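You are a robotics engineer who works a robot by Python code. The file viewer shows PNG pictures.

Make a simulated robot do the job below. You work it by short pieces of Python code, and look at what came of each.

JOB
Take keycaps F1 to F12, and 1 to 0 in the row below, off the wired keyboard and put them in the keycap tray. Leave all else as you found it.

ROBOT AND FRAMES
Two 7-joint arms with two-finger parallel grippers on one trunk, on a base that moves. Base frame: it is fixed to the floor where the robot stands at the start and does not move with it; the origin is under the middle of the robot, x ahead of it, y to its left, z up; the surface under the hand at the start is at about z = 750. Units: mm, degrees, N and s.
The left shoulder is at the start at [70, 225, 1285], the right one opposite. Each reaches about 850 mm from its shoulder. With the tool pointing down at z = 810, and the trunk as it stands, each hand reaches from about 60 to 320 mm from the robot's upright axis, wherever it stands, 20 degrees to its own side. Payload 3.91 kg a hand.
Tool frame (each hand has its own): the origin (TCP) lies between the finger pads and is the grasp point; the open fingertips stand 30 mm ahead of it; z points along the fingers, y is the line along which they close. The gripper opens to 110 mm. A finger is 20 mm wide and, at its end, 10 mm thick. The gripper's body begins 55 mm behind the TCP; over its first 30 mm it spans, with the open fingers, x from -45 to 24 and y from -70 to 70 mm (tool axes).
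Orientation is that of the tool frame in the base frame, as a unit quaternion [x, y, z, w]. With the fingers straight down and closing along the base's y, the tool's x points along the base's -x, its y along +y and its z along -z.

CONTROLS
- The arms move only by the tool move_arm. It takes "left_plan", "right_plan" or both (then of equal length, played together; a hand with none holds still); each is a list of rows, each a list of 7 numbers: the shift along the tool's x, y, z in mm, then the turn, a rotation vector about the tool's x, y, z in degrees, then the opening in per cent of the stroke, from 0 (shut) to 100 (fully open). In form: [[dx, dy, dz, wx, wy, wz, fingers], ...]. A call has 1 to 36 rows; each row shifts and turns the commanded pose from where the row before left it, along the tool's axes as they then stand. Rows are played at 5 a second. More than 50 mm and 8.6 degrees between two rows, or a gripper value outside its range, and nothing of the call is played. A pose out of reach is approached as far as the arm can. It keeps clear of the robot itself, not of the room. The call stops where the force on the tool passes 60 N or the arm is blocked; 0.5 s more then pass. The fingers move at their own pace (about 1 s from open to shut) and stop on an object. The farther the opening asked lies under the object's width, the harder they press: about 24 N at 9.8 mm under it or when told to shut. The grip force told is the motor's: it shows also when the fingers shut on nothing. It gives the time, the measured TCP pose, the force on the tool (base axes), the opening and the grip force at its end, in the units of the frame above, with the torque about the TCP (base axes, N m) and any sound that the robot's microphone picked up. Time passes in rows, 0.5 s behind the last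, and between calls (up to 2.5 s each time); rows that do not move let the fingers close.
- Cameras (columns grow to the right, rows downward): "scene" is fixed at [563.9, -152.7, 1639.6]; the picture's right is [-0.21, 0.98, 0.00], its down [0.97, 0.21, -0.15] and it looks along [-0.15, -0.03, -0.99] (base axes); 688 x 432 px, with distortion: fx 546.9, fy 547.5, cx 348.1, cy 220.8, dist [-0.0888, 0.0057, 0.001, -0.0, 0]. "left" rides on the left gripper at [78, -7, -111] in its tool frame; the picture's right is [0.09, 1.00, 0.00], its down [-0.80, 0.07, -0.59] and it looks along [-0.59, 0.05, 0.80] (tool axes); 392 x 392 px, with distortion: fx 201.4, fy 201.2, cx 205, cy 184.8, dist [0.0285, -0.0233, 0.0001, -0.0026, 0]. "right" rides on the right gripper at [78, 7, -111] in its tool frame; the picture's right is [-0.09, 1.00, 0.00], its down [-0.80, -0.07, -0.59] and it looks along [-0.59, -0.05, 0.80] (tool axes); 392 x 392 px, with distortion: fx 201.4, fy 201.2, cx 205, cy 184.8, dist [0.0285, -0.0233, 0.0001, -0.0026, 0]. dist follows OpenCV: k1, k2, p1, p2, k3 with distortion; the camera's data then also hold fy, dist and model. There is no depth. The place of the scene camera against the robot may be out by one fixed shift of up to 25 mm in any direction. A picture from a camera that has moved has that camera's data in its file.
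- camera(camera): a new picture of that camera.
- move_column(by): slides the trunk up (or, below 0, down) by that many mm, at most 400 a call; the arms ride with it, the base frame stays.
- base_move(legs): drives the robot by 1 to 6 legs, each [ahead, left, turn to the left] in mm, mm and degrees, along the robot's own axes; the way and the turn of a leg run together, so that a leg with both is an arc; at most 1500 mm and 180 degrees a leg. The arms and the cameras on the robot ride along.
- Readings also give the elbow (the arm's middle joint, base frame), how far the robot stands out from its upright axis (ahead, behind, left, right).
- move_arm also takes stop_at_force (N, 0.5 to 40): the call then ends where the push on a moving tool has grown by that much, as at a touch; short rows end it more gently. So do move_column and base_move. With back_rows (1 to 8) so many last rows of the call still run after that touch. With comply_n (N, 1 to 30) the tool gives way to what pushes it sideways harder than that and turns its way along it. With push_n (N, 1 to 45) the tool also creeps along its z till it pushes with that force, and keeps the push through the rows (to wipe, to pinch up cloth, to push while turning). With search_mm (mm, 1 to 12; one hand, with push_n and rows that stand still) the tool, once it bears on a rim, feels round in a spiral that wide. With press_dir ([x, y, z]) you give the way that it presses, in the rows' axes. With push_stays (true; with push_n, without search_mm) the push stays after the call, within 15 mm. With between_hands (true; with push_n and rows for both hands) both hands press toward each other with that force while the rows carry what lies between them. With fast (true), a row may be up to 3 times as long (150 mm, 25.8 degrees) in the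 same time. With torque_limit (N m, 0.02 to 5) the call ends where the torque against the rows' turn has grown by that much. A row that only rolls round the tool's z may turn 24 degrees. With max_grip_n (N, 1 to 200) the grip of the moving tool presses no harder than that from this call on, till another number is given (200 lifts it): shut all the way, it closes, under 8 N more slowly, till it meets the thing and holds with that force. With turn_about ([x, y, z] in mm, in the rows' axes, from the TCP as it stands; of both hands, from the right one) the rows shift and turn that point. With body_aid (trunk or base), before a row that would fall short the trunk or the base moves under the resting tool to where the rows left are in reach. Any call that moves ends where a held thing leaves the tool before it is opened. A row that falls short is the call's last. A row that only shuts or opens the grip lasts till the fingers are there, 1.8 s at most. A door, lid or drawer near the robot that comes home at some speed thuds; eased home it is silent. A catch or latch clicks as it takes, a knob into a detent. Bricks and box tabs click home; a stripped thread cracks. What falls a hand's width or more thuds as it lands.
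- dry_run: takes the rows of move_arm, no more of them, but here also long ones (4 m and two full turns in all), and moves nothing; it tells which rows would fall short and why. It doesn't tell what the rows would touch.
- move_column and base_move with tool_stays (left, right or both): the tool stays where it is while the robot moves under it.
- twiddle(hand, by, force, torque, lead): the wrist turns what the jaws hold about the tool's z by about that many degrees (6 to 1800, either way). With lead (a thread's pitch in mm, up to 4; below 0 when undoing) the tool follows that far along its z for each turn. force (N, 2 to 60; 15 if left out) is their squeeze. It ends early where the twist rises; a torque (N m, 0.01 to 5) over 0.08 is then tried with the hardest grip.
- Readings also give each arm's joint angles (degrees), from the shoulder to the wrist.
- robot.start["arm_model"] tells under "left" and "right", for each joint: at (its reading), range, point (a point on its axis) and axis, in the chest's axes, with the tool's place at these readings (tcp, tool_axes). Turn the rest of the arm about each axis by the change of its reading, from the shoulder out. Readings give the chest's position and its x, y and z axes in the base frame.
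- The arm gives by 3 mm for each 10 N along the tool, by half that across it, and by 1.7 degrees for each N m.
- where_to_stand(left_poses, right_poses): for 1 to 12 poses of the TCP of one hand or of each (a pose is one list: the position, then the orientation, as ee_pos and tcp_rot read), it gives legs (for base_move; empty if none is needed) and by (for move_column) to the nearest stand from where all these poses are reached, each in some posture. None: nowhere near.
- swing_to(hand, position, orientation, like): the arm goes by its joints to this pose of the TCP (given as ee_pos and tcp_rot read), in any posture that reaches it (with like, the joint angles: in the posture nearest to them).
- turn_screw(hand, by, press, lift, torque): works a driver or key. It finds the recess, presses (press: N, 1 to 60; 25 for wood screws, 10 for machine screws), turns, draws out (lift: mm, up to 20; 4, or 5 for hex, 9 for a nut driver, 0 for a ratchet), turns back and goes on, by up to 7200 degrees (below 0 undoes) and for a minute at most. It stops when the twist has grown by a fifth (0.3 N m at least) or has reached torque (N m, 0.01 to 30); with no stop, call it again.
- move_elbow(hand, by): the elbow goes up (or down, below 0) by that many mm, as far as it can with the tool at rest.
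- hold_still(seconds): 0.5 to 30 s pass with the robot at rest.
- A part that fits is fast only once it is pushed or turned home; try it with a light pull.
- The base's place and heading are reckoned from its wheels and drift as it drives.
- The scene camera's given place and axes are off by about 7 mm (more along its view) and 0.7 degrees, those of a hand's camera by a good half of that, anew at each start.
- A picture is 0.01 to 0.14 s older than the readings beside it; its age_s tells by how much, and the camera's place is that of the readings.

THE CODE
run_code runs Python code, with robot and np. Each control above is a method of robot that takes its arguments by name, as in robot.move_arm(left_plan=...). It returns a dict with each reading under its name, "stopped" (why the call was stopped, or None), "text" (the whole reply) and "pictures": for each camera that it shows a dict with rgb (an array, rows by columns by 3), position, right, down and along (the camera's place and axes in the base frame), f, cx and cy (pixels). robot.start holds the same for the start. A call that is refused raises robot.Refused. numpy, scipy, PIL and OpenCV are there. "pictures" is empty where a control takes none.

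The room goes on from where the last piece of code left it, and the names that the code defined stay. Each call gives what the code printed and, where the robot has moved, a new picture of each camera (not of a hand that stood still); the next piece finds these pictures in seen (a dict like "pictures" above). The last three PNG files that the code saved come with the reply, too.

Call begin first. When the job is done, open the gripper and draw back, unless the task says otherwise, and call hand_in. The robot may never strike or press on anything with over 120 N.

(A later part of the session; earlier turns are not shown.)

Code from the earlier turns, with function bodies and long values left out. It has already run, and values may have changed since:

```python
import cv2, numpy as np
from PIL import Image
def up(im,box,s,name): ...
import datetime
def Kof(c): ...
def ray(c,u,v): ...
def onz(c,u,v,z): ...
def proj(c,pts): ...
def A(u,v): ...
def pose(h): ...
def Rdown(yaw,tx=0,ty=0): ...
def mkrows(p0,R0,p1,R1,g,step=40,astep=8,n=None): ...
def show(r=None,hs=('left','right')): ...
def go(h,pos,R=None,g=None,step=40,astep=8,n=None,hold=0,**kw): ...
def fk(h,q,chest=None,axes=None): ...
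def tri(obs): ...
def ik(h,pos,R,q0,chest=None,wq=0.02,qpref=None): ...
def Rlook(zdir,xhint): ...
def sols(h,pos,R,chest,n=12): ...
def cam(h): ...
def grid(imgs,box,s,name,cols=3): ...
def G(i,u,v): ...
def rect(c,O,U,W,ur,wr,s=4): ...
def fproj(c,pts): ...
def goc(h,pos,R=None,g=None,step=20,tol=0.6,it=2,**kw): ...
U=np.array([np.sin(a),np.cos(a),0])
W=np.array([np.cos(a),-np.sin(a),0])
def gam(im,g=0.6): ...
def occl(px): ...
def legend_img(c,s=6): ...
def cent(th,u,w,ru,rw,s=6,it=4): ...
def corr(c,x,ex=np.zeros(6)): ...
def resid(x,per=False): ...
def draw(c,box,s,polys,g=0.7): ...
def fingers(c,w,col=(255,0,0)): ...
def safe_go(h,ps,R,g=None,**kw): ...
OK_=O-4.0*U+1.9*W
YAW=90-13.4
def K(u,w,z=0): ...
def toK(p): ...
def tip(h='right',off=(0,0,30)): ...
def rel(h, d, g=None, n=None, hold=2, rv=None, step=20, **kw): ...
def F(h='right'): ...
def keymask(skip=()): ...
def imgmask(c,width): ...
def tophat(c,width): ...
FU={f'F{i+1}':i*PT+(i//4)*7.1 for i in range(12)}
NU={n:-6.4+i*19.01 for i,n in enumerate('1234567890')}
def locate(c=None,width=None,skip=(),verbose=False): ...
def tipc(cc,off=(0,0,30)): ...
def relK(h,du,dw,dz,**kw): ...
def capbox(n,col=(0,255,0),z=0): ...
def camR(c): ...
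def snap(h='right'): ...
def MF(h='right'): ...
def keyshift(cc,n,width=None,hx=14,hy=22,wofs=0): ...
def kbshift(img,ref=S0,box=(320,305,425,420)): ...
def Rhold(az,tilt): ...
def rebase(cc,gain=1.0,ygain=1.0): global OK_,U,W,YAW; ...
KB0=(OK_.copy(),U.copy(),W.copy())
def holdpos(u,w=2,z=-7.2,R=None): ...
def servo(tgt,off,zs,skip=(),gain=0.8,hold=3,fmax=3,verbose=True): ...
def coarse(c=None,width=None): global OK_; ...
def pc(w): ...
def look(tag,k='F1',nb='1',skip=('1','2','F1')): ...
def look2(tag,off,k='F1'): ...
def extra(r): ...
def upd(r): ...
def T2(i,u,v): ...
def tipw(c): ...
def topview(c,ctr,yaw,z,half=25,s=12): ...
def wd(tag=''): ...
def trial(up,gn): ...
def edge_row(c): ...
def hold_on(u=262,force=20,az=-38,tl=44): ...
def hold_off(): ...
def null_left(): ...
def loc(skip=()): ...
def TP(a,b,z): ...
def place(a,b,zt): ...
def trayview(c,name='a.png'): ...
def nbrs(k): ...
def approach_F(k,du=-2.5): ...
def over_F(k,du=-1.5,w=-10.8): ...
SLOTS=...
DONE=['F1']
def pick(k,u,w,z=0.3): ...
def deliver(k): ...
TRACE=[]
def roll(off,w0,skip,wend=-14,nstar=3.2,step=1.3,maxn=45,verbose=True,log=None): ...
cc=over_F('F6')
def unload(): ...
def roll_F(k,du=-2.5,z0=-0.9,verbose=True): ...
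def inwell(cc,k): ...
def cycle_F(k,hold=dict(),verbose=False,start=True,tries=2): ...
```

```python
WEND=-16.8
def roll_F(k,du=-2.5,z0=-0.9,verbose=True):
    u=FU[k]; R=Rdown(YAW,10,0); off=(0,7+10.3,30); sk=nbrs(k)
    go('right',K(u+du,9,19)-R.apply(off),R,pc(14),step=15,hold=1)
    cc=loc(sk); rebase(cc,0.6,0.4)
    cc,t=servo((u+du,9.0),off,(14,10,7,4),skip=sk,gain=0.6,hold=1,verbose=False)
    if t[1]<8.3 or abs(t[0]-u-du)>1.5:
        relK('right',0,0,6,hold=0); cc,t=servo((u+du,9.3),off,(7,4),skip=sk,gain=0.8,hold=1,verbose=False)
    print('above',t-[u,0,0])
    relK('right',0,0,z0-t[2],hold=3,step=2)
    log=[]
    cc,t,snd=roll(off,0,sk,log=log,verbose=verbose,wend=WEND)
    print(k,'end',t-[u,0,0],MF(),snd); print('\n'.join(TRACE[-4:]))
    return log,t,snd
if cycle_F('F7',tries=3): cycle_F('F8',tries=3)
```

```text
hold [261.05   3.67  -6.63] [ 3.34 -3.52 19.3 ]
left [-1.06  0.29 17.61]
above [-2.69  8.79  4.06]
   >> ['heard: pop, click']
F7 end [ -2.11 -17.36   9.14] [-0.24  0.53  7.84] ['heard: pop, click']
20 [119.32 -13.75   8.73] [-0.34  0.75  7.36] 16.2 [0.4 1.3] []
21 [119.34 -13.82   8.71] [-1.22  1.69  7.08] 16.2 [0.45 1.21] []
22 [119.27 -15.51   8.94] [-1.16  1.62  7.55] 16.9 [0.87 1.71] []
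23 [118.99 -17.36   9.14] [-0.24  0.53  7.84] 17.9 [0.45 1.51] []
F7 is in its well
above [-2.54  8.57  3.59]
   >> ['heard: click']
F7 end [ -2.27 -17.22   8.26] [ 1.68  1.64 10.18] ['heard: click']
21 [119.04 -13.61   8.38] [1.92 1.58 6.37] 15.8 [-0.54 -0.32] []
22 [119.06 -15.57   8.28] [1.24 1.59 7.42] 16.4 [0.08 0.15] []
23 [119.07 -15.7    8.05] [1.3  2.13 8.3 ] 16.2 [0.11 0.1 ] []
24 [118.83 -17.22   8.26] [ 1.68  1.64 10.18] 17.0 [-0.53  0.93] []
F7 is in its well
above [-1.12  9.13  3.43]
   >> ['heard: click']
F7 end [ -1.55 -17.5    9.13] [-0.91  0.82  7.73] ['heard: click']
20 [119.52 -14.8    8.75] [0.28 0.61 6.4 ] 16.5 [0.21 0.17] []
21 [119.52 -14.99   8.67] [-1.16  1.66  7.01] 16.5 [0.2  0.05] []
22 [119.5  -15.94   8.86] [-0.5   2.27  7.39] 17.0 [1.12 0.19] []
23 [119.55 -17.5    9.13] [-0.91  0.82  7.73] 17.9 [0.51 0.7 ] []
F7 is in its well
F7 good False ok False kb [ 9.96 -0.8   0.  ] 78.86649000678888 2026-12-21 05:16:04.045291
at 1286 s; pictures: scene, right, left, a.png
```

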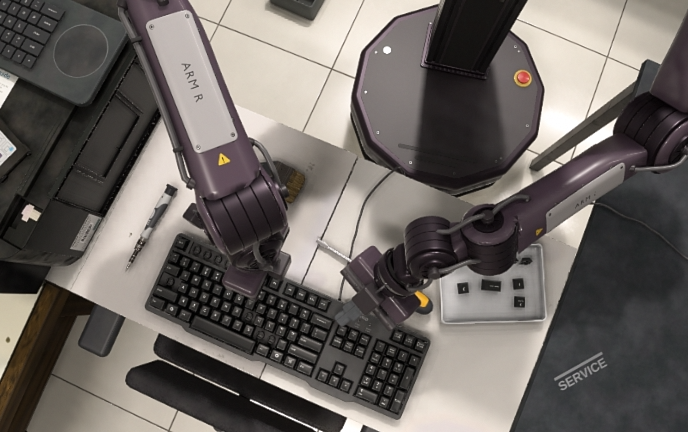

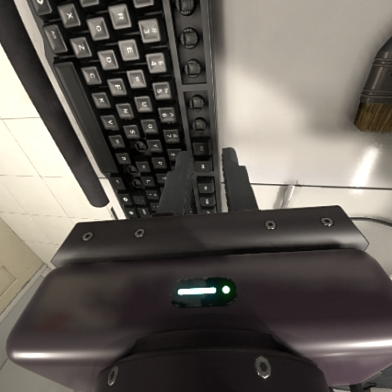

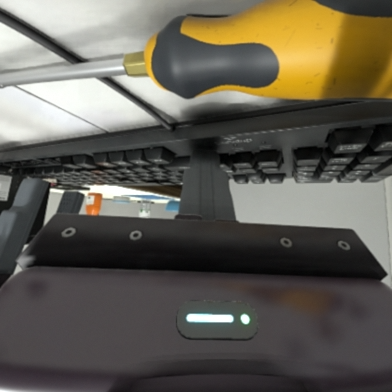

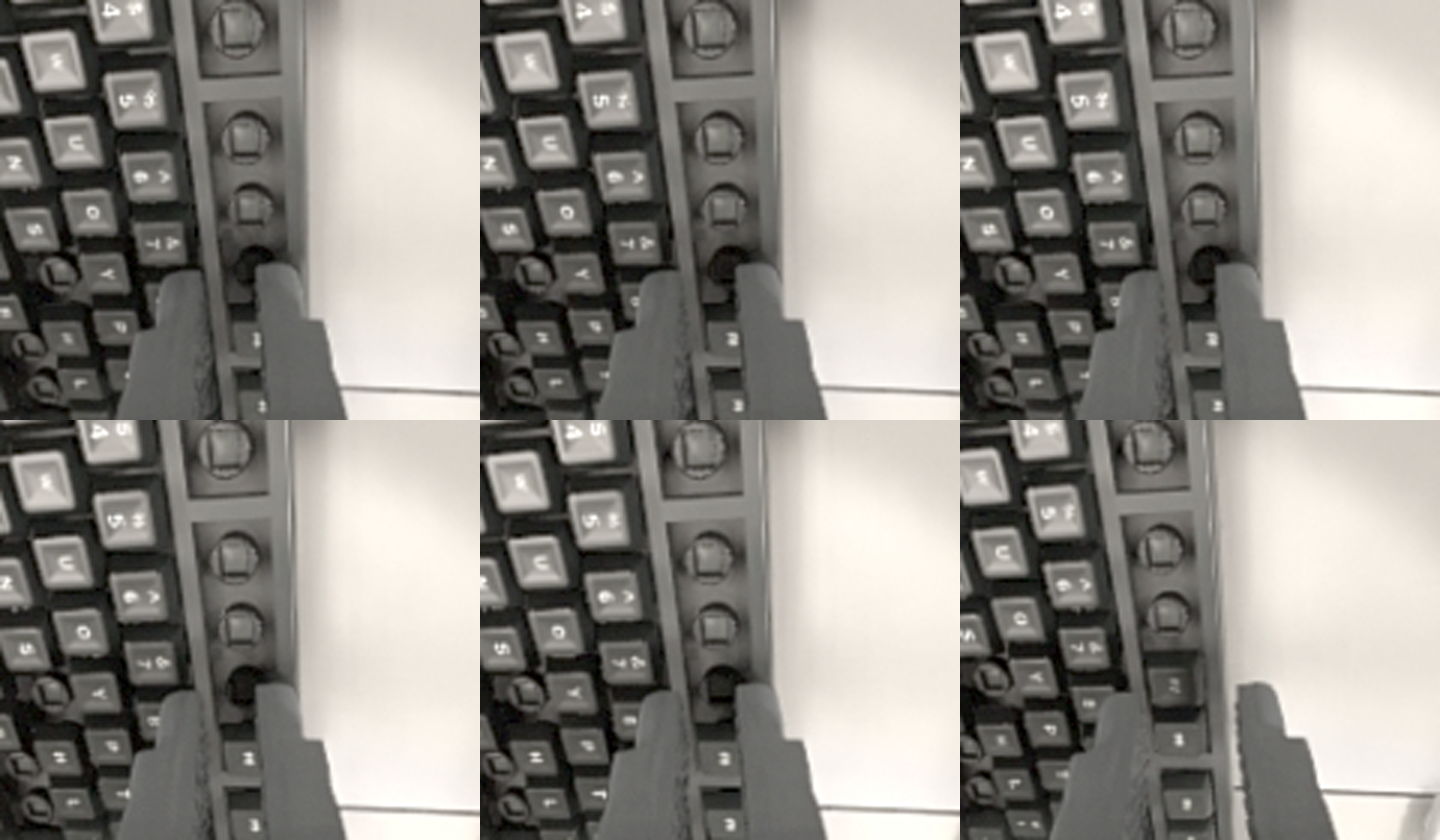

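```python
PAR=dict(ns0=3.0,ns1=0.8,z0=-1.4,wend=-14.3)
def roll(off,w0,skip,wend=-14,step=1.3,maxn=45,verbose=True,log=None):
    cc=loc(skip);t=tipc(cc,off); PV=np.array([w0-9.5,-6.9]); engaged=False; lost=0; sounds=[]; TRACE.clear()
    for i in range(maxn):
        f=MF(); pv=t[1:]-PV; e=pv/np.linalg.norm(pv); tg=np.array([-e[1],e[0]]); n=f[1:]@e
        if t[1]-w0<=wend+0.3: break
        if n>1.3 and t[1]-w0<6: engaged=True
        if not engaged: d=np.array([-0.9,0.1])
        else:
            st=min(step,max(0.5,t[1]-w0-wend))
            ns=PAR['ns0']+PAR['ns1']*np.clip((e[1]-0.6)/0.35,0,1)
            if t[1]-w0<-9.5: tg=np.array([-1,0.12]); e=np.array([0,1.]); n=f[2]
            if n<ns-1.6: st*=0.6
            d=st*tg+np.clip(0.3*(n-ns),-0.8,0.8)*e
        r=relK('right',0,d[0],d[1],hold=2); sounds+=extra(r)
        cc=loc(skip);t=tipc(cc,off)
        if log is not None: log.append(cc)
        TRACE.append(f"{i} {t-[0,w0,0]} {MF()} {np.linalg.norm(t[1:]-PV):.1f} {cc['ex'][:2]} {extra(r)}")
        if verbose: print(TRACE[-1])
        if np.linalg.norm(MF())>11: print('too much force'); break
        lost=lost+1 if engaged and np.linalg.norm(MF())<0.8 else 0
        if lost>=2: print('lost contact'); break
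    return cc,t,sounds
def roll_F(k,du=-2.5,verbose=True):
    u=FU[k]; R=Rdown(YAW,10,0); off=(0,7+10.3,30); sk=nbrs(k)
    go('right',K(u+du,9,19)-R.apply(off),R,pc(14),step=15,hold=1)
    cc=loc(sk); rebase(cc,0.6,0.4)
    cc,t=servo((u+du,9.0),off,(14,10,7,4),skip=sk,gain=0.6,hold=1,verbose=False)
    if t[1]<8.3 or abs(t[0]-u-du)>1.5:
        relK('right',0,0,6,hold=0); cc,t=servo((u+du,9.3),off,(7,4),skip=sk,gain=0.8,hold=1,verbose=False)
    print('above',t-[u,0,0])
    relK('right',0,0,PAR['z0']-t[2],hold=3,step=2)
    log=[]
    cc,t,snd=roll(off,0,sk,log=log,verbose=verbose,wend=PAR['wend'])
    print(k,'end',t-[u,0,0],MF(),snd)
    return log,t,snd
log,t,snd=roll_F('F7')
ul=[]
for i in range(5):
    relK('right',0,-0.1,0.8,hold=2); cc=loc(nbrs('F7')); ul.append(cc); print('unload',tipc(cc,(0,17.3,30)),MF())
relK('right',0,0,12,n=3,hold=0); cc=over_F('F7'); print(inwell(cc,'F7'))
grid([gam(c['rgb'],.45) for c in ul+[cc]],(185,125,265,185),6,'a.png',3)
```

```text
above [-2.98  9.29  3.06]
   >> ['heard: click']
   >> ['heard: click']
0 [118.3    8.41  -0.89] [-0.11 -0.02  0.6 ] 18.9 [0.73 0.84] ['heard: click']
1 [118.26   7.49  -1.39] [ 0.01 -0.05  0.27] 17.9 [0.95 0.15] []
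2 [118.43   6.19  -0.4 ] [-0.04  0.54  0.62] 17.0 [0.94 0.41] []
3 [118.54   5.14  -0.72] [-0.5   0.59  0.32] 15.9 [-0.47  0.25] []
   >> ['heard: click']
4 [118.57   4.31  -0.03] [-0.26  0.45  0.96] 15.4 [0.75 0.1 ] ['heard: click']
5 [118.56   3.76   0.12] [-0.15  2.33  0.98] 15.0 [0.36 0.17] []
6 [118.58   2.87   1.62] [0.11 1.81 1.2 ] 15.0 [1.99 0.55] []
7 [118.57   2.22   2.41] [0.16 2.45 1.97] 15.0 [1.23 0.35] []
8 [118.53   0.71   4.14] [0.95 2.63 2.36] 15.0 [0.3  0.14] []
9 [118.52   0.38   4.47] [0.81 2.28 2.8 ] 15.1 [0.59 0.41] []
10 [118.4   -0.98   5.47] [0.94 2.73 2.88] 15.0 [0.42 0.46] []
11 [118.4   -1.87   6.2 ] [0.68 2.38 3.26] 15.2 [0.63 0.59] []
12 [118.42  -2.92   6.98] [0.46 1.93 3.42] 15.4 [0.87 0.5 ] []
13 [118.43  -4.46   7.62] [1.04 1.57 3.17] 15.4 [ 0.61 -0.05] []
14 [118.41  -4.42   7.59] [0.67 1.99 3.72] 15.4 [ 0.65 -0.09] []
15 [118.41  -6.24   8.18] [-0.38  1.29  3.91] 15.4 [0.75 0.36] []
16 [118.4   -7.68   8.61] [-0.94  0.94  3.77] 15.6 [0.91 0.07] []
17 [118.39  -8.9    9.  ] [0.23 0.43 1.24] 15.9 [0.75 0.34] []
18 [118.4   -9.4    8.95] [-0.02  0.48  2.91] 15.9 [1.07 0.41] []
19 [118.42  -9.89   9.04] [-0.48  0.71  3.05] 15.9 [1.02 0.42] []
20 [118.41 -10.83   8.98] [0.12 1.19 4.67] 15.9 [0.78 0.6 ] []
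21 [118.43 -11.65   9.01] [0.13 1.28 4.61] 16.1 [ 0.78 -0.4 ] []
22 [118.4  -14.11   9.57] [ 0.82 -0.49  3.77] 17.1 [0.87 0.39] []
F7 end [ -2.7  -14.11   9.57] [ 0.82 -0.49  3.77] ['heard: click', 'heard: click']
unload [118.44 -14.77   9.58] [0.26 0.29 2.97]
unload [118.45 -14.66   9.66] [-0.59 -0.46  1.62]
unload [119.06 -14.83  10.43] [-0.13 -0.09 -0.11]
unload [117.84 -15.22  11.31] [0.3  0.36 0.28]
unload [117.95 -15.27  11.23] [ 0.18 -0.21 -0.15]
False
at 1313 s; pictures: scene, right, a.png
```

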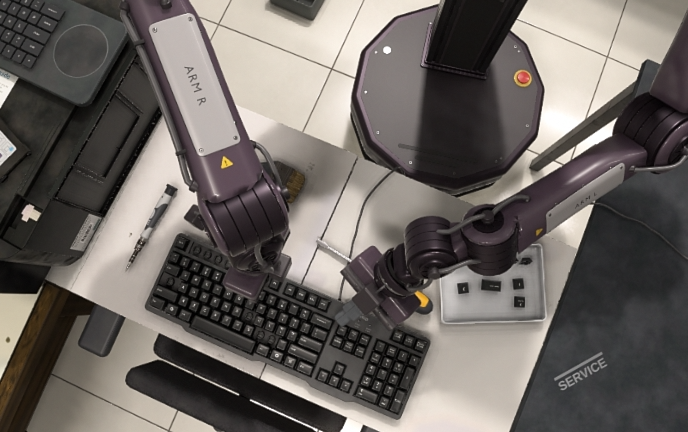

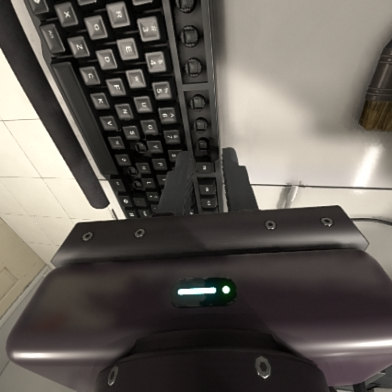

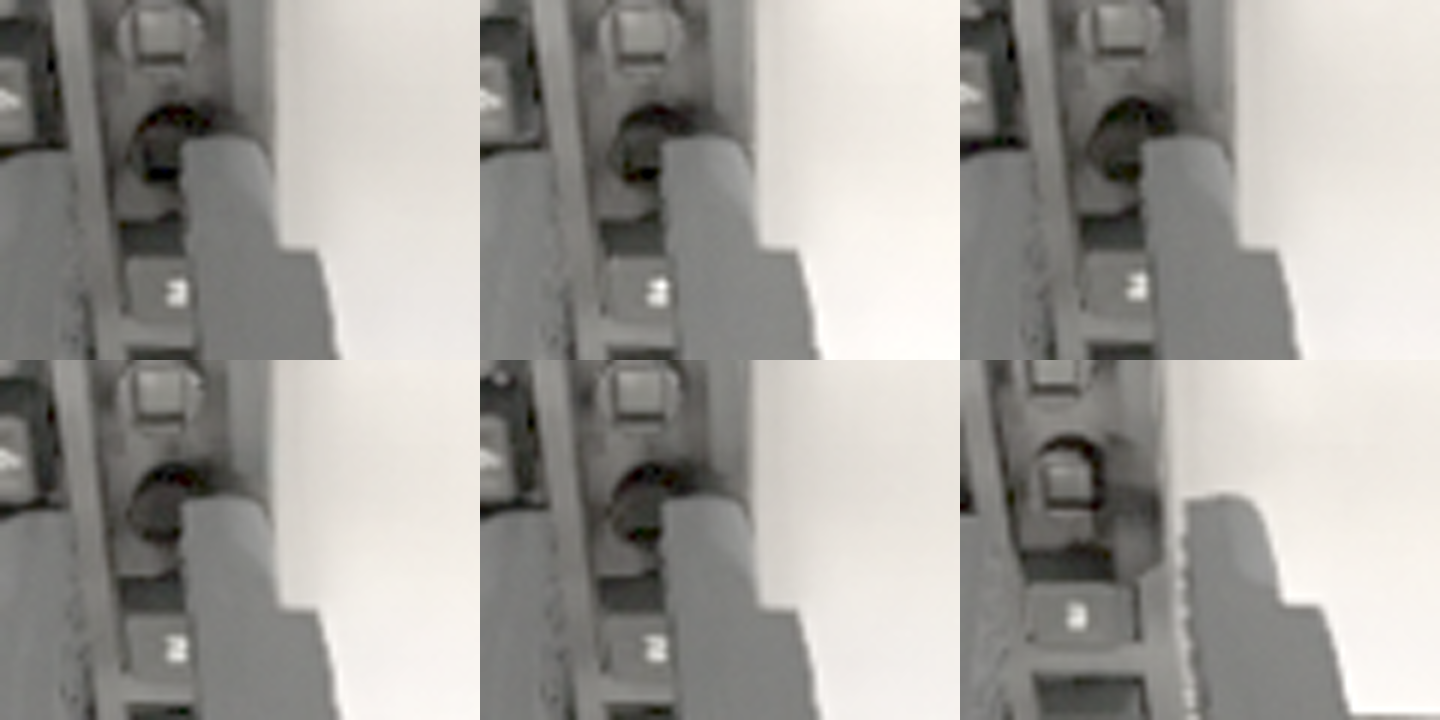

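```python
import inspect
ok,c=pick('F7',FU['F7']-1.5,-10.8); print(ok)
```

```text
F7 picked at [-1.06 -0.13 -0.09] width 9.9 9.9 gf 11.9
True
at 1321 s; pictures: scene, right
```

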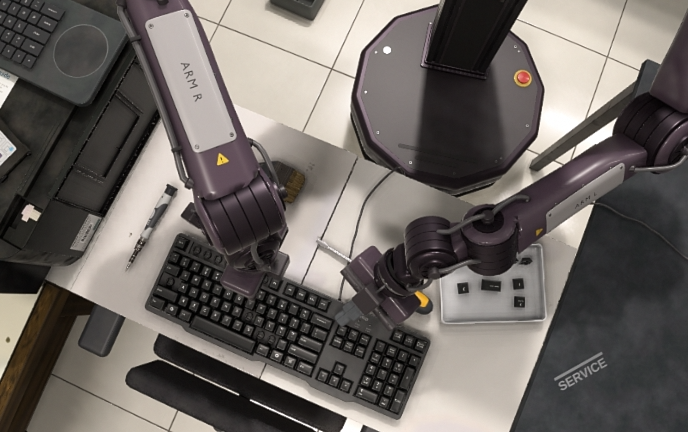

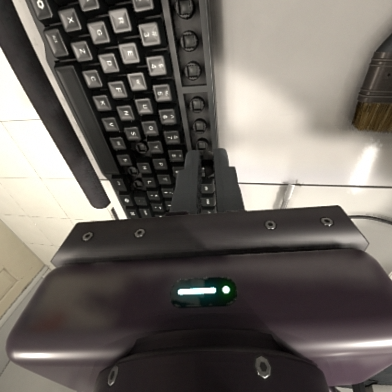

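```python
c2=deliver('F7')
src=inspect.getsource(cycle_F).replace('t[1]<=-15','t[1]<=-13.6')
import linecache
def defsrc(src,name):
    fn='<%s_%d>'%(name,len(linecache.cache)); linecache.cache[fn]=(len(src),None,src.splitlines(True),fn); exec(compile(src,fn,'exec'),globals())
defsrc(src,'cycle_F')
grid([gam(c2['rgb'],.8)],(60,20,340,260),3,'a.png',1)
print(DONE,SLOTS)
```

```text
placed at -58 38 w 9.9 F [-0.16 -0.11  0.37]
['F1', 'F2', 'F3', 'F4', 'F5', 'F6', 'F7'] [(-58, -33, 0), (-35, -35, 0), (-12, -35, 0), (11, -35, 0), (34, -35, 0), (57, -35, 0), (-58, 38, 0), (-35, 38, 0), (-12, 38, 0), (11, 38, 0), (-58, -19, 1), (-35, -19, 1), (-12, -19, 1), (11, -19, 1), (34, -19, 1), (57, -19, 1), (-58, 22, 1), (-35, 22, 1), (-12, 22, 1), (11, 22, 1), (-63, 2, 1), (63, 3, 1)]
at 1338 s; pictures: scene, right, left, a.png
```

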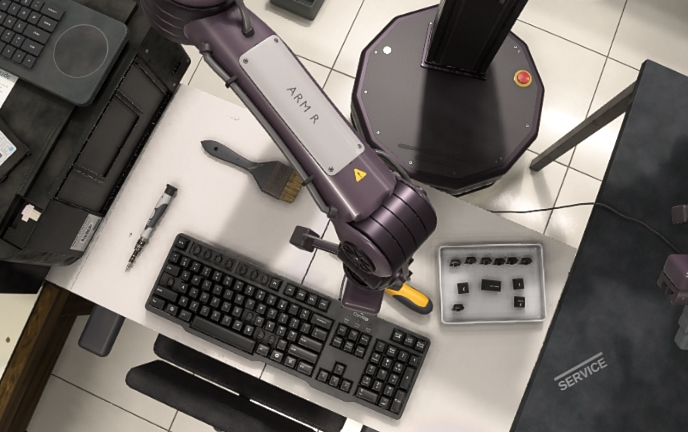

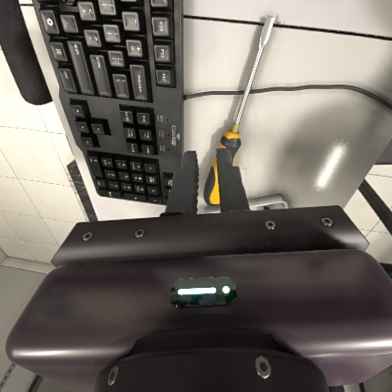

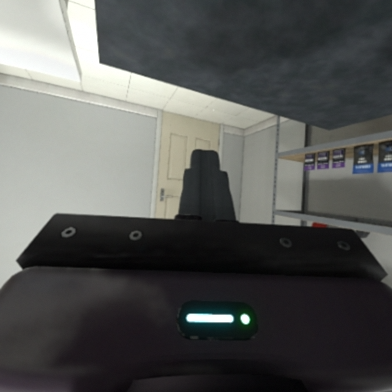

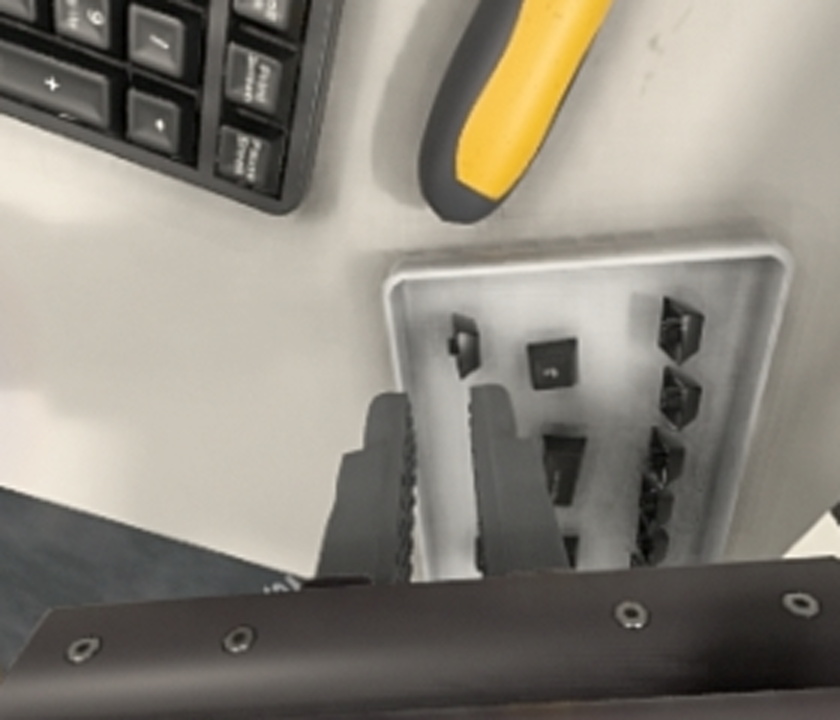

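```python
print(FU,NU)
ok=cycle_F('F8',hold=dict(u=275))
```

```text
{'F1': 0.0, 'F2': 19.0, 'F3': 38.0, 'F4': 57.0, 'F5': 83.1, 'F6': 102.1, 'F7': 121.1, 'F8': 140.1, 'F9': 166.2, 'F10': 185.2, 'F11': 204.2, 'F12': 223.2} {'1': -6.4, '2': 12.610000000000001, '3': 31.620000000000005, '4': 50.63, '5': 69.64, '6': 88.65, '7': 107.66, '8': 126.67000000000002, '9': 145.68, '0': 164.69}
hold [275.79   0.96  -6.35] [ 2.19 -6.65 18.52]
left [-0.06  0.27 17.05]
above [-1.43  8.55  3.91]
   >> ['heard: click, click']
   >> ['heard: pop']
   >> ['heard: click']
F8 end [ -1.7  -14.59  10.35] [-0.68  0.54  4.  ] ['heard: pop', 'heard: click']
F8 is in its well
above [-2.87  9.15  4.49]
   >> ['heard: click']
F8 end [ -2.49 -14.63   9.27] [-0.13  0.54  3.22] ['heard: click']
F8 is in its well
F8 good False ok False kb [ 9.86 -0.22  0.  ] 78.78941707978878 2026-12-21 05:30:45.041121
at 1408 s; pictures: scene, right, left, a.png
```

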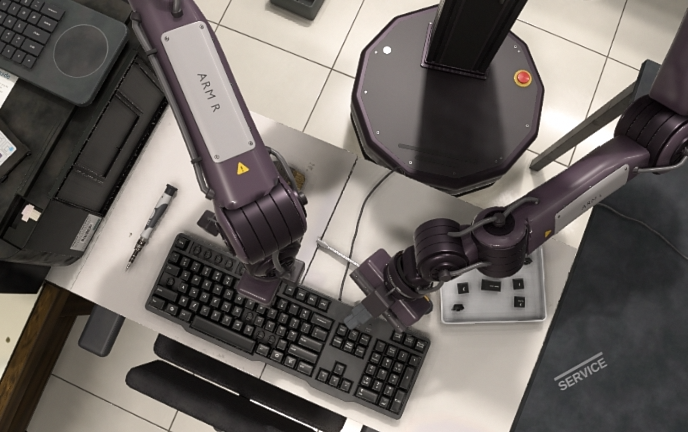

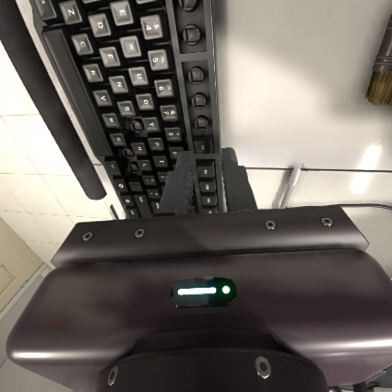

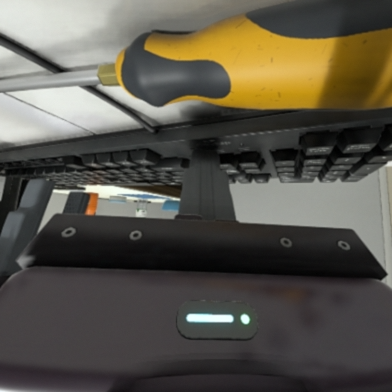

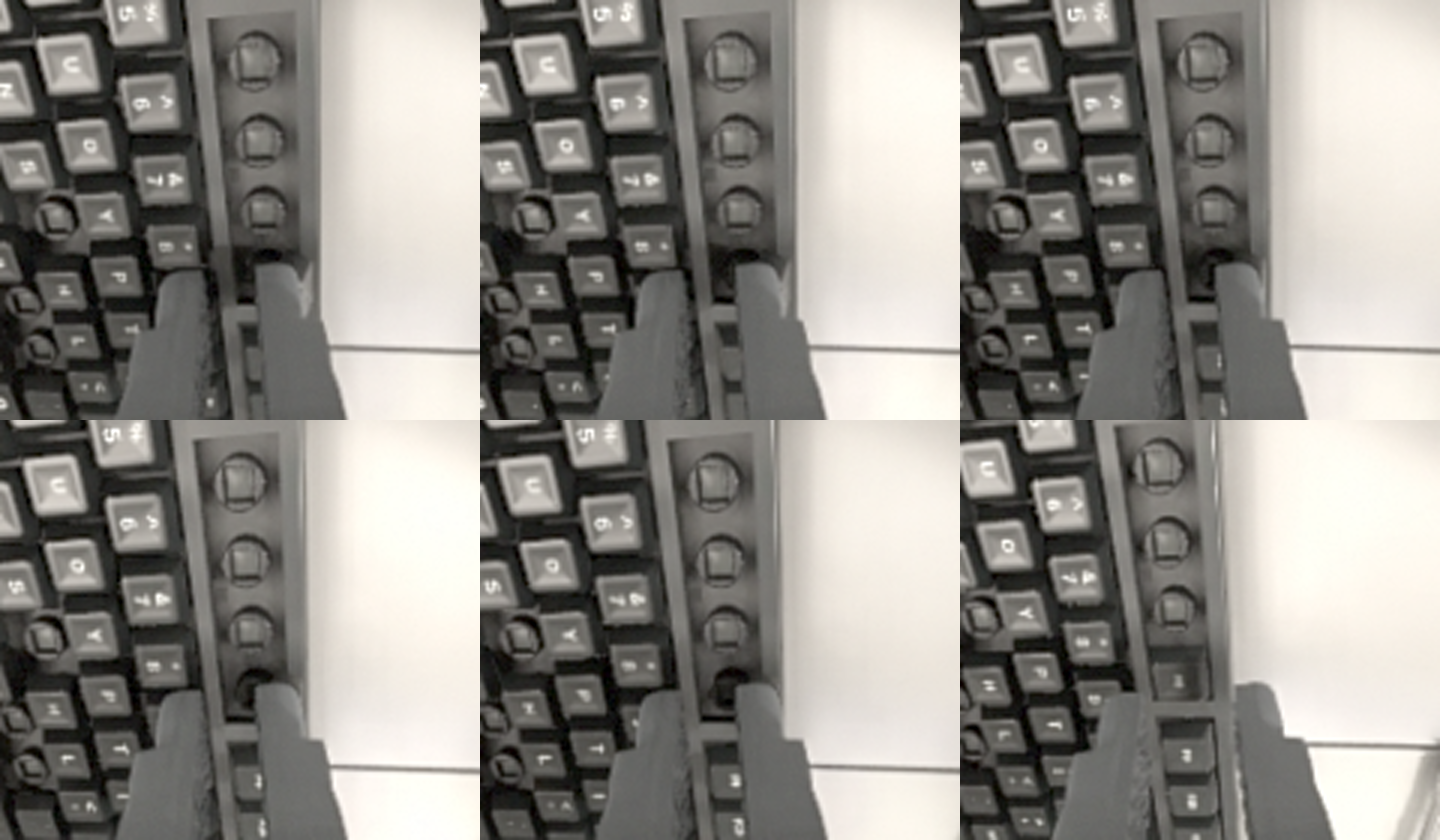

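```python
print('\n'.join(TRACE))
cl=seen['left']; print(toK(cl['position']), cl['along']@U, cl['along']@W, cl['along'][2])
print(fproj(cl,np.array([K(140,-10,0),K(166,-10,0),K(223,-10,0)])))
import PIL.Image as I
I.fromarray(cv2.resize(gam(cl['rgb'],.5)[130:260,0:200],None,fx=6,fy=6,interpolation=cv2.INTER_CUBIC)).save('a.png')
```

```text
0 [137.85   8.27  -0.83] [ 0.07 -0.11  0.77] 18.8 [1.4  0.31] []
1 [136.39   7.    -1.29] [ 0.65  0.04 -0.13] 17.4 [0.02 0.48] []
2 [137.48   6.32  -0.91] [0.23 0.69 0.32] 16.9 [0.65 0.89] []
3 [137.53   4.96  -0.61] [-0.    0.45  0.4 ] 15.8 [-0.    0.04] ['heard: click']
4 [137.54   4.1   -0.81] [-0.22  0.6   0.48] 14.9 [0.59 0.77] []
5 [137.52   3.11   0.58] [0.37 2.06 1.35] 14.7 [0.43 0.66] []
6 [137.52   2.15   1.82] [0.51 2.81 2.14] 14.6 [0.23 0.  ] []
7 [137.52   2.15   1.85] [0.61 2.92 2.09] 14.6 [ 0.24 -0.01] []
8 [137.53   0.93   3.6 ] [0.76 1.9  1.89] 14.8 [ 1.94 -0.07] []
9 [137.52   0.39   4.11] [-0.33  2.23  2.25] 14.8 [ 0.59 -0.05] []
10 [137.68  -0.88   5.09] [-0.57  2.32  2.86] 14.8 [0.64 0.74] []
11 [137.67  -2.91   6.56] [0.2  1.28 2.81] 15.0 [-0.06  1.09] []
12 [137.65  -4.35   7.26] [0.25 1.46 3.24] 15.1 [0.9 0.5] []
13 [137.62  -5.65   7.82] [-0.19  0.94  2.94] 15.2 [ 0.05 -0.07] []
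14 [137.58  -6.17   7.98] [1.32 1.36 2.79] 15.2 [0.95 0.73] []
15 [137.6   -7.96   8.26] [0.84 0.43 4.14] 15.2 [0.55 0.36] []
16 [137.62  -8.38   8.22] [0.96 0.99 4.09] 15.2 [0.69 0.16] []
17 [137.65  -9.33   8.38] [0.83 0.7  5.39] 15.3 [1.3  0.22] []
18 [137.63 -10.49   8.62] [0.04 1.94 6.45] 15.6 [ 0.27 -0.25] []
19 [137.62 -12.27   9.03] [1.05 0.6  2.31] 16.2 [-0.19 -0.12] []
20 [137.65 -13.09   8.96] [0.24 0.64 3.32] 16.3 [1.13 0.47] []
21 [137.61 -14.63   9.27] [-0.13  0.54  3.22] 17.0 [0.86 1.01] []
[ 336.94 -133.43   44.2 ] -0.3958440659235927 0.9063521034747348 -0.1483
[[ 70.02 160.5 ]
 [ 88.95 159.14]
 [138.52 155.62]]
at 1408 s; pictures: a.png
```

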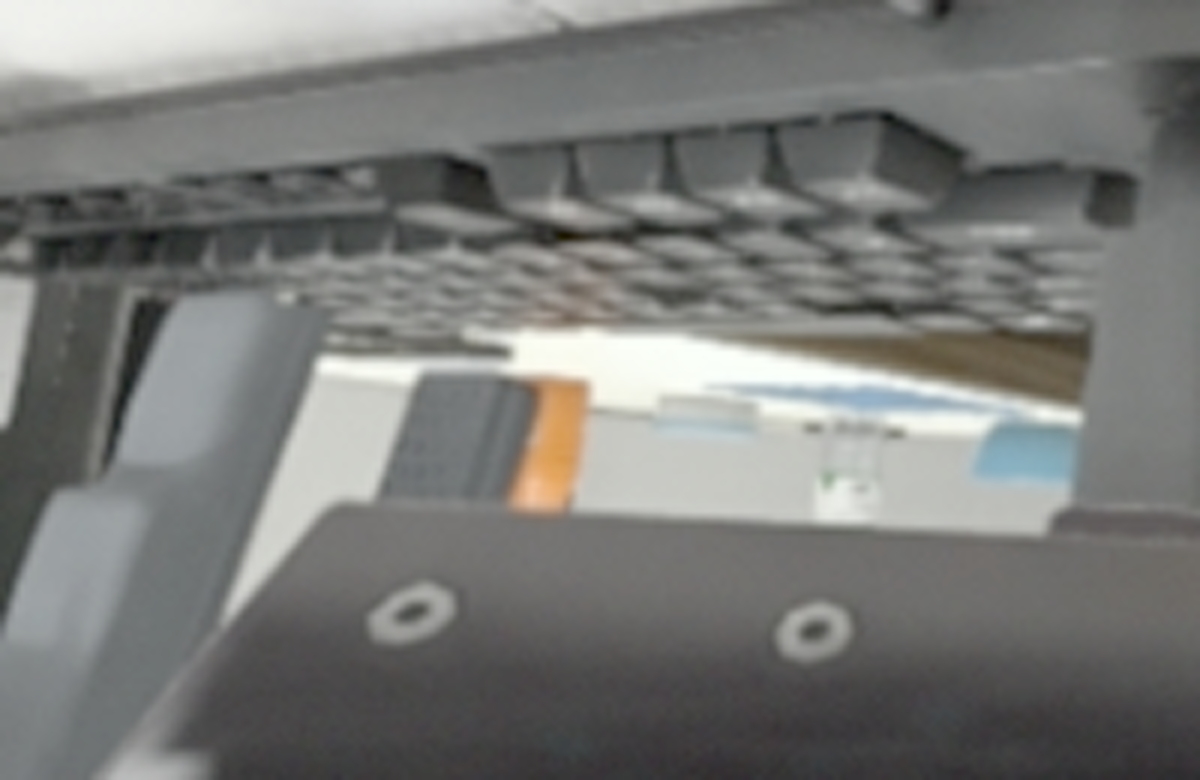

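```python
LL=[]
src=inspect.getsource(roll).replace("if log is not None: log.append(cc)","if log is not None: log.append(cc); LL.append(lsnap())")
defsrc(src,'roll')
def lsnap():
    r=robot.camera(camera='left'); return r['pictures']['left']
def lview(cs,u,w=-8,z=2,hw=32,hh=24,sc=6,nc=4,fn='a.png',g=.5):
    ims=[]
    for c in cs:
        x,y=fproj(c,K(u,w,z)[None])[0]; 
        M=np.array([[-sc,0,sc*(x+hw)],[0,-sc,sc*(y+hh)]],float)
        ims.append(cv2.warpAffine(gam(c['rgb'],g),M,(2*hw*sc,2*hh*sc),flags=cv2.INTER_CUBIC))
    while len(ims)%nc: ims.append(0*ims[0])
    I.fromarray(np.vstack([np.hstack(ims[i:i+nc]) for i in range(0,len(ims),nc)])).save(fn)
LL.clear()
log,t,snd=roll_F('F8',verbose=True)
lview(LL[-16:],140)
```

```text
above [-2.26  9.67  4.33]
0 [138.22   8.69  -1.56] [0.78 0.24 0.72] 19.0 [ 0.07 -0.59] []
   >> ['heard: click']
1 [138.     7.57  -2.61] [ 0.12 -0.58  1.13] 17.6 [ 0.68 -0.39] ['heard: click']
2 [138.     7.42  -2.44] [-0.09 -1.55  1.33] 17.5 [ 0.56 -0.37] []
3 [137.62   6.01  -1.74] [0.14 0.48 0.52] 16.3 [ 0.32 -0.66] []
4 [137.64   5.42  -1.04] [0.25 1.11 1.08] 16.0 [0.41 0.28] []
   >> ['heard: click']
5 [138.19   4.27  -0.01] [-0.26  1.25  0.67] 15.4 [ 0.36 -0.7 ] ['heard: click']
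6 [138.16   3.61   0.59] [0.97 2.31 0.96] 15.1 [ 0.53 -0.44] []
7 [137.65   2.42   2.77] [0.74 2.11 1.46] 15.3 [ 0.03 -0.96] []
8 [137.67   2.01   3.27] [0.32 1.82 1.39] 15.4 [ 0.19 -0.97] []
9 [137.65   1.37   4.17] [-0.11  0.91  0.76] 15.5 [ 0.59 -1.83] []
10 [137.7    0.05   5.1 ] [-0.72  2.8   3.15] 15.3 [-0.62 -0.29] []
11 [138.09  -0.54   5.54] [-1.07  2.16  2.93] 15.3 [-0.66  0.01] []
12 [138.12  -2.04   6.44] [-1.44  1.91  3.33] 15.3 [-0.18 -0.55] []
13 [138.13  -3.32   7.06] [-0.92  1.78  4.63] 15.3 [ 0.52 -0.21] []
14 [138.12  -4.28   7.57] [-1.56  1.9   4.73] 15.4 [-0.32 -0.37] []
15 [138.12  -5.61   8.39] [-0.92  0.8   2.51] 15.8 [ 0.44 -0.2 ] []
16 [138.15  -7.29   8.72] [-0.96  0.89  2.98] 15.8 [ 0.47 -0.34] []
17 [138.16  -8.7    9.04] [-1.62  0.78  3.91] 16.0 [-0.34 -0.57] []
18 [138.26 -10.03   9.17] [-1.28  0.5   2.31] 16.1 [ 0.14 -0.48] []
19 [138.28 -11.1    9.58] [-2.26  0.39  3.9 ] 16.6 [ 0.17 -0.61] []
20 [138.32 -12.21   9.62] [-1.64  0.91  3.96] 16.7 [-0.2  -0.31] []
21 [138.3  -13.82   9.75] [-0.52 -0.01  3.72] 17.2 [-0.28 -0.69] []
22 [138.33 -13.97   9.64] [-0.94  1.41  5.12] 17.1 [ 0.15 -0.38] []
23 [138.33 -15.57  10.2 ] [-0.79  0.69  4.55] 18.1 [-0.26  0.54] []
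F8 end [ -1.77 -15.57  10.2 ] [-0.79  0.69  4.55] ['heard: click', 'heard: click']
at 1430 s; pictures: scene, right, a.png
```

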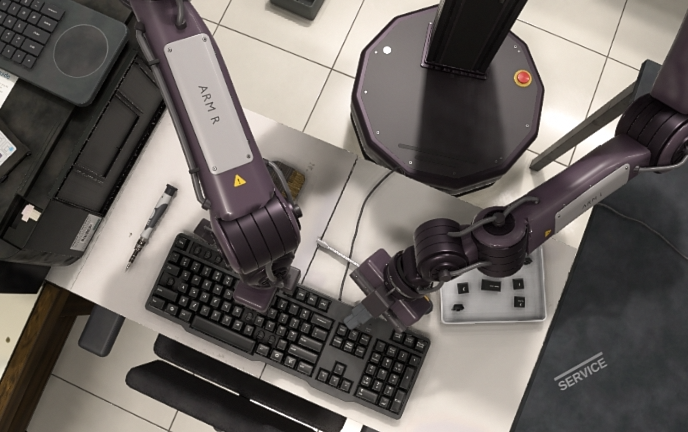

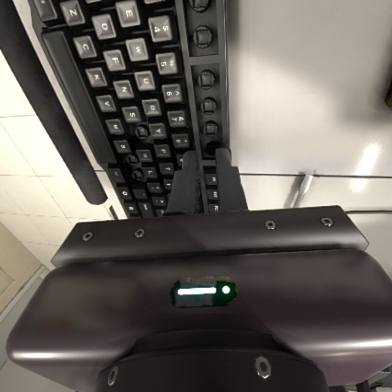

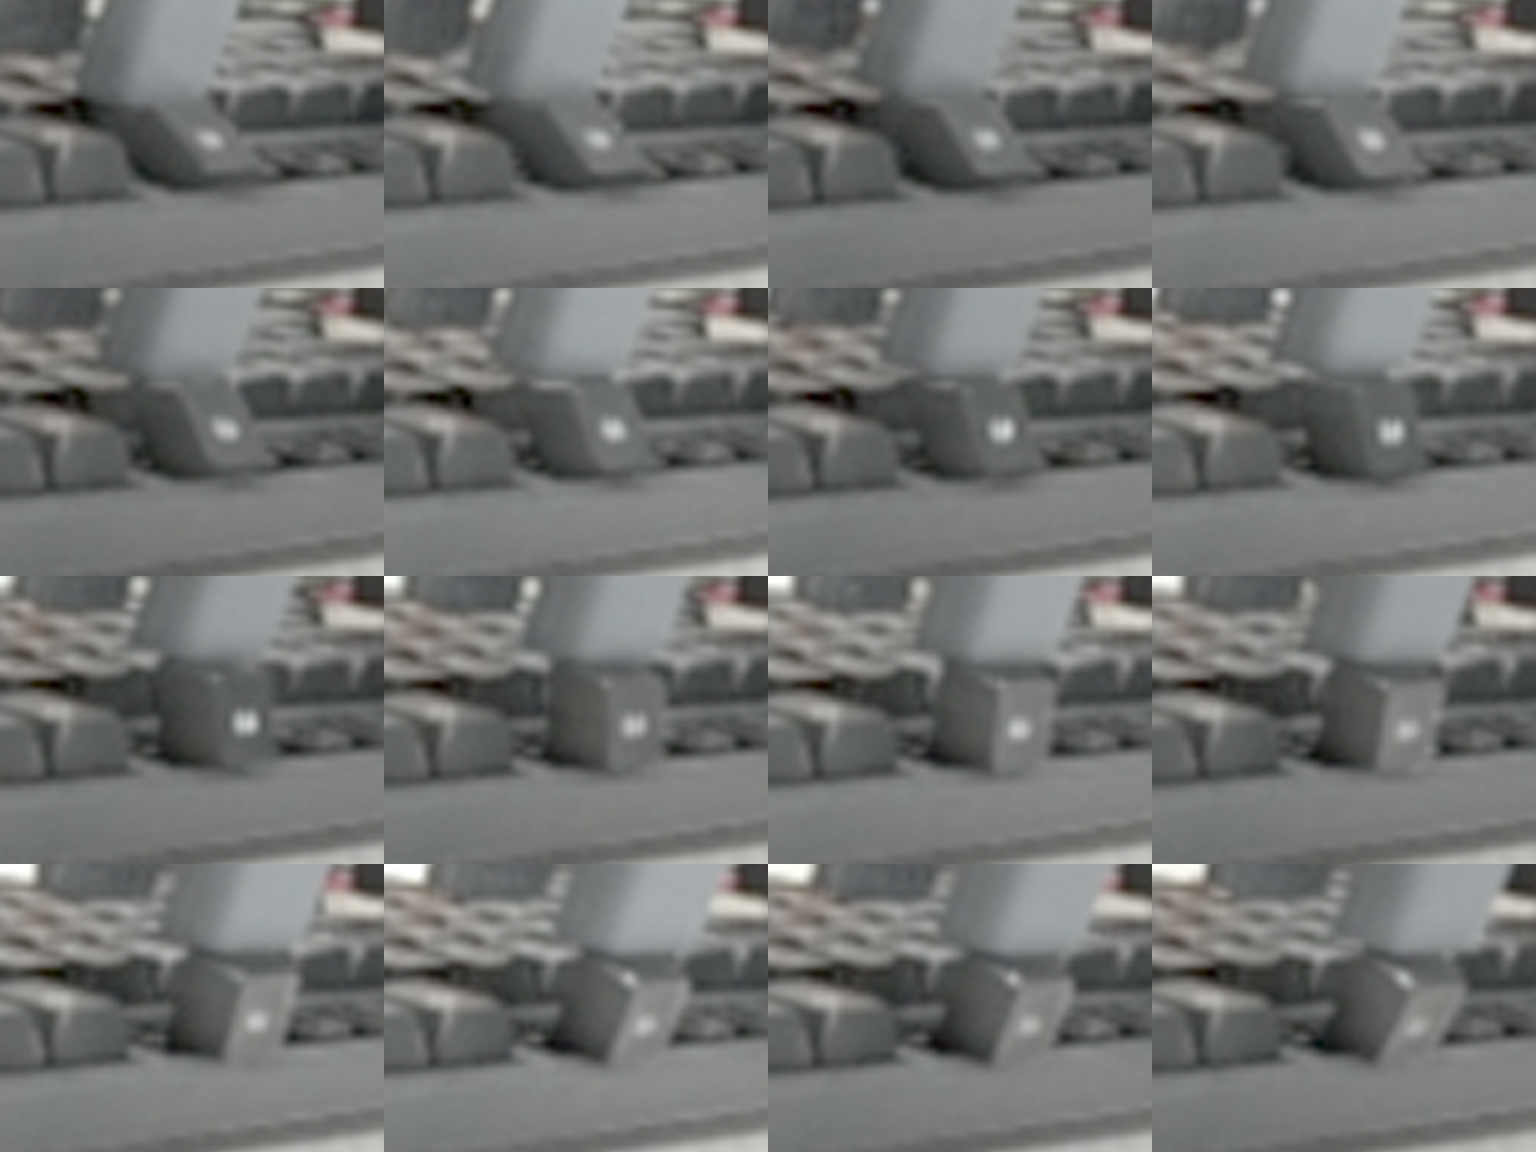

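```python
LL.clear(); off=(0,17.3,30)
for i in range(12):
    r=relK('right',0,0.3 if i<3 else 0,0.5,hold=2); LL.append(lsnap()); print(i,tip('right',off),MF(),extra(r))
lview(LL,140)
```

```text
0 [138.22 -15.11  10.25] [-0.27  0.74  3.38] []
1 [138.3  -16.49  10.17] [-0.79  0.82  1.85] []
2 [138.4  -16.51  10.27] [-0.52  0.57  1.79] []
3 [138.4  -16.51  10.27] [-0.52  0.57  1.44] []
4 [140.11 -14.85  11.59] [-0.16  0.41 -0.15] []
5 [139.91 -14.82  11.69] [-0.07  0.05  0.01] []
6 [139.69 -14.37  12.99] [ 0.17  0.09 -0.19] []
7 [139.32 -15.72  11.79] [-0.59 -0.25  0.35] []
8 [139.32 -15.72  11.89] [-0.07 -0.22  0.26] []
9 [139.01 -14.74  13.59] [-0.19 -0.12  0.31] []
10 [138.79 -14.29  13.39] [-0.07 -0.31  0.09] []
11 [139.42 -13.19  14.99] [-0.06 -0.27  0.3 ] []
at 1439 s; pictures: scene, right, a.png
```

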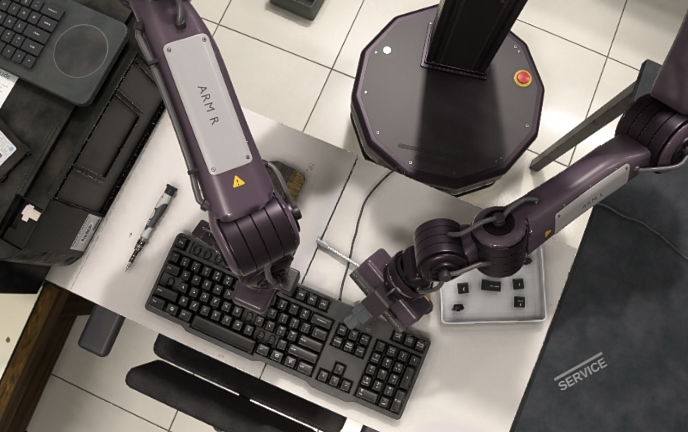

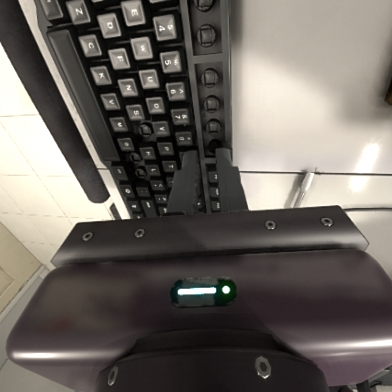

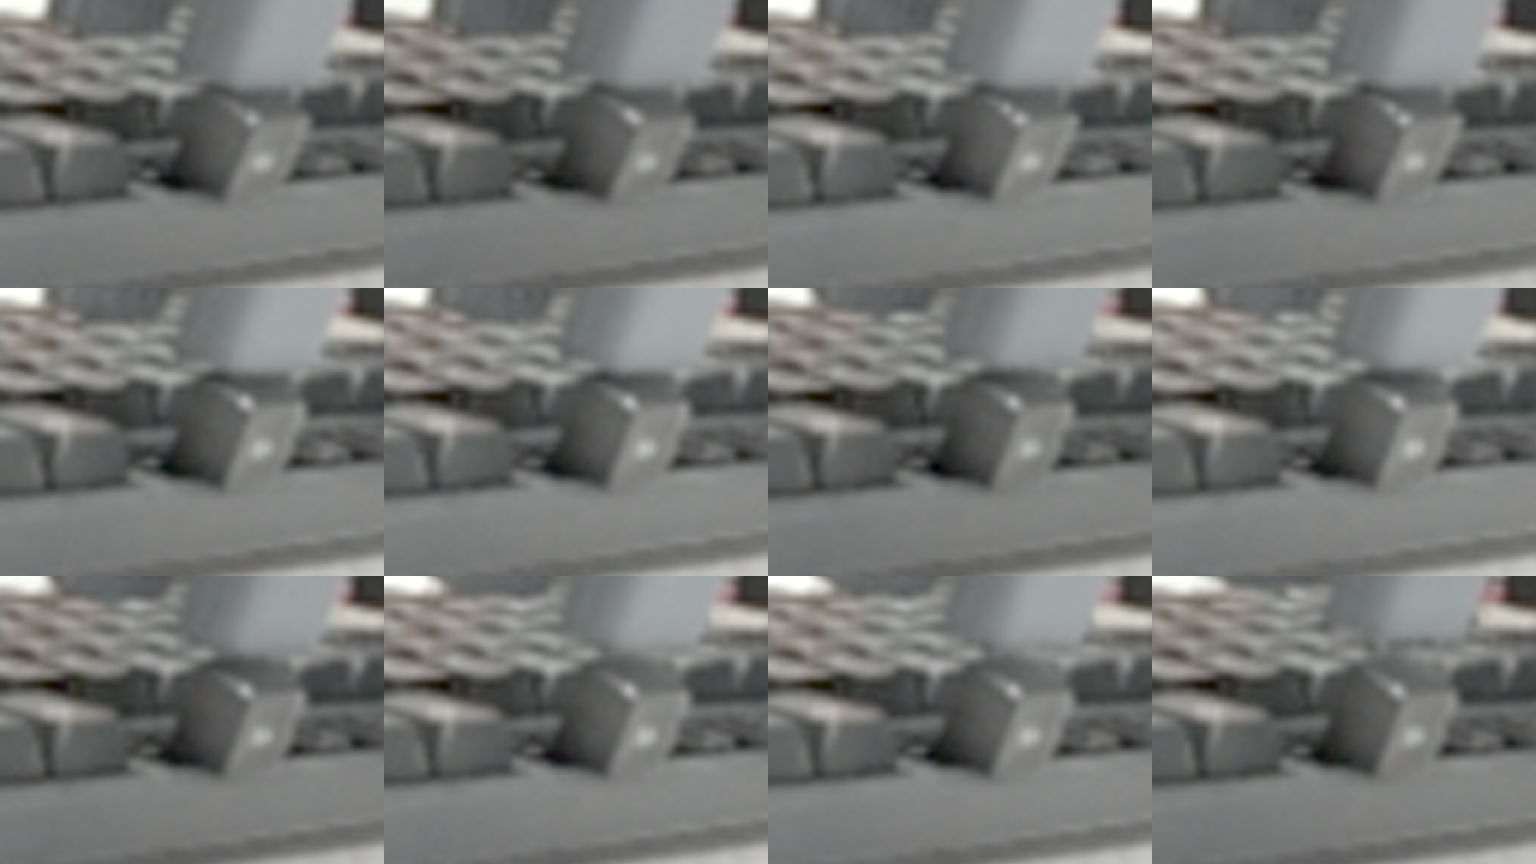

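```python
relK('right',0,0,10,n=3,hold=0); cc=over_F('F8'); l1=lsnap()
ims=[cc['rgb']]
if not inwell(cc,'F8'):
    ok,c=pick('F8',FU['F8']-1.5,-10.8); ims.append(c['rgb']); l2=lsnap(); lview([l1,l2],140,fn='b.png',nc=2)
    if ok: ims.append(deliver('F8')['rgb'])
grid([gam(i,.6) for i in ims],(130,60,290,200),3,'a.png',3)
```

```text
F8 picked at [0.26 0.64 1.97] width 10.1 10.1 gf 7.5
placed at -35 38 w 10.1 F [-0.29 -0.25 -0.01]
at 1467 s; pictures: scene, right, left, b.png, a.png
```

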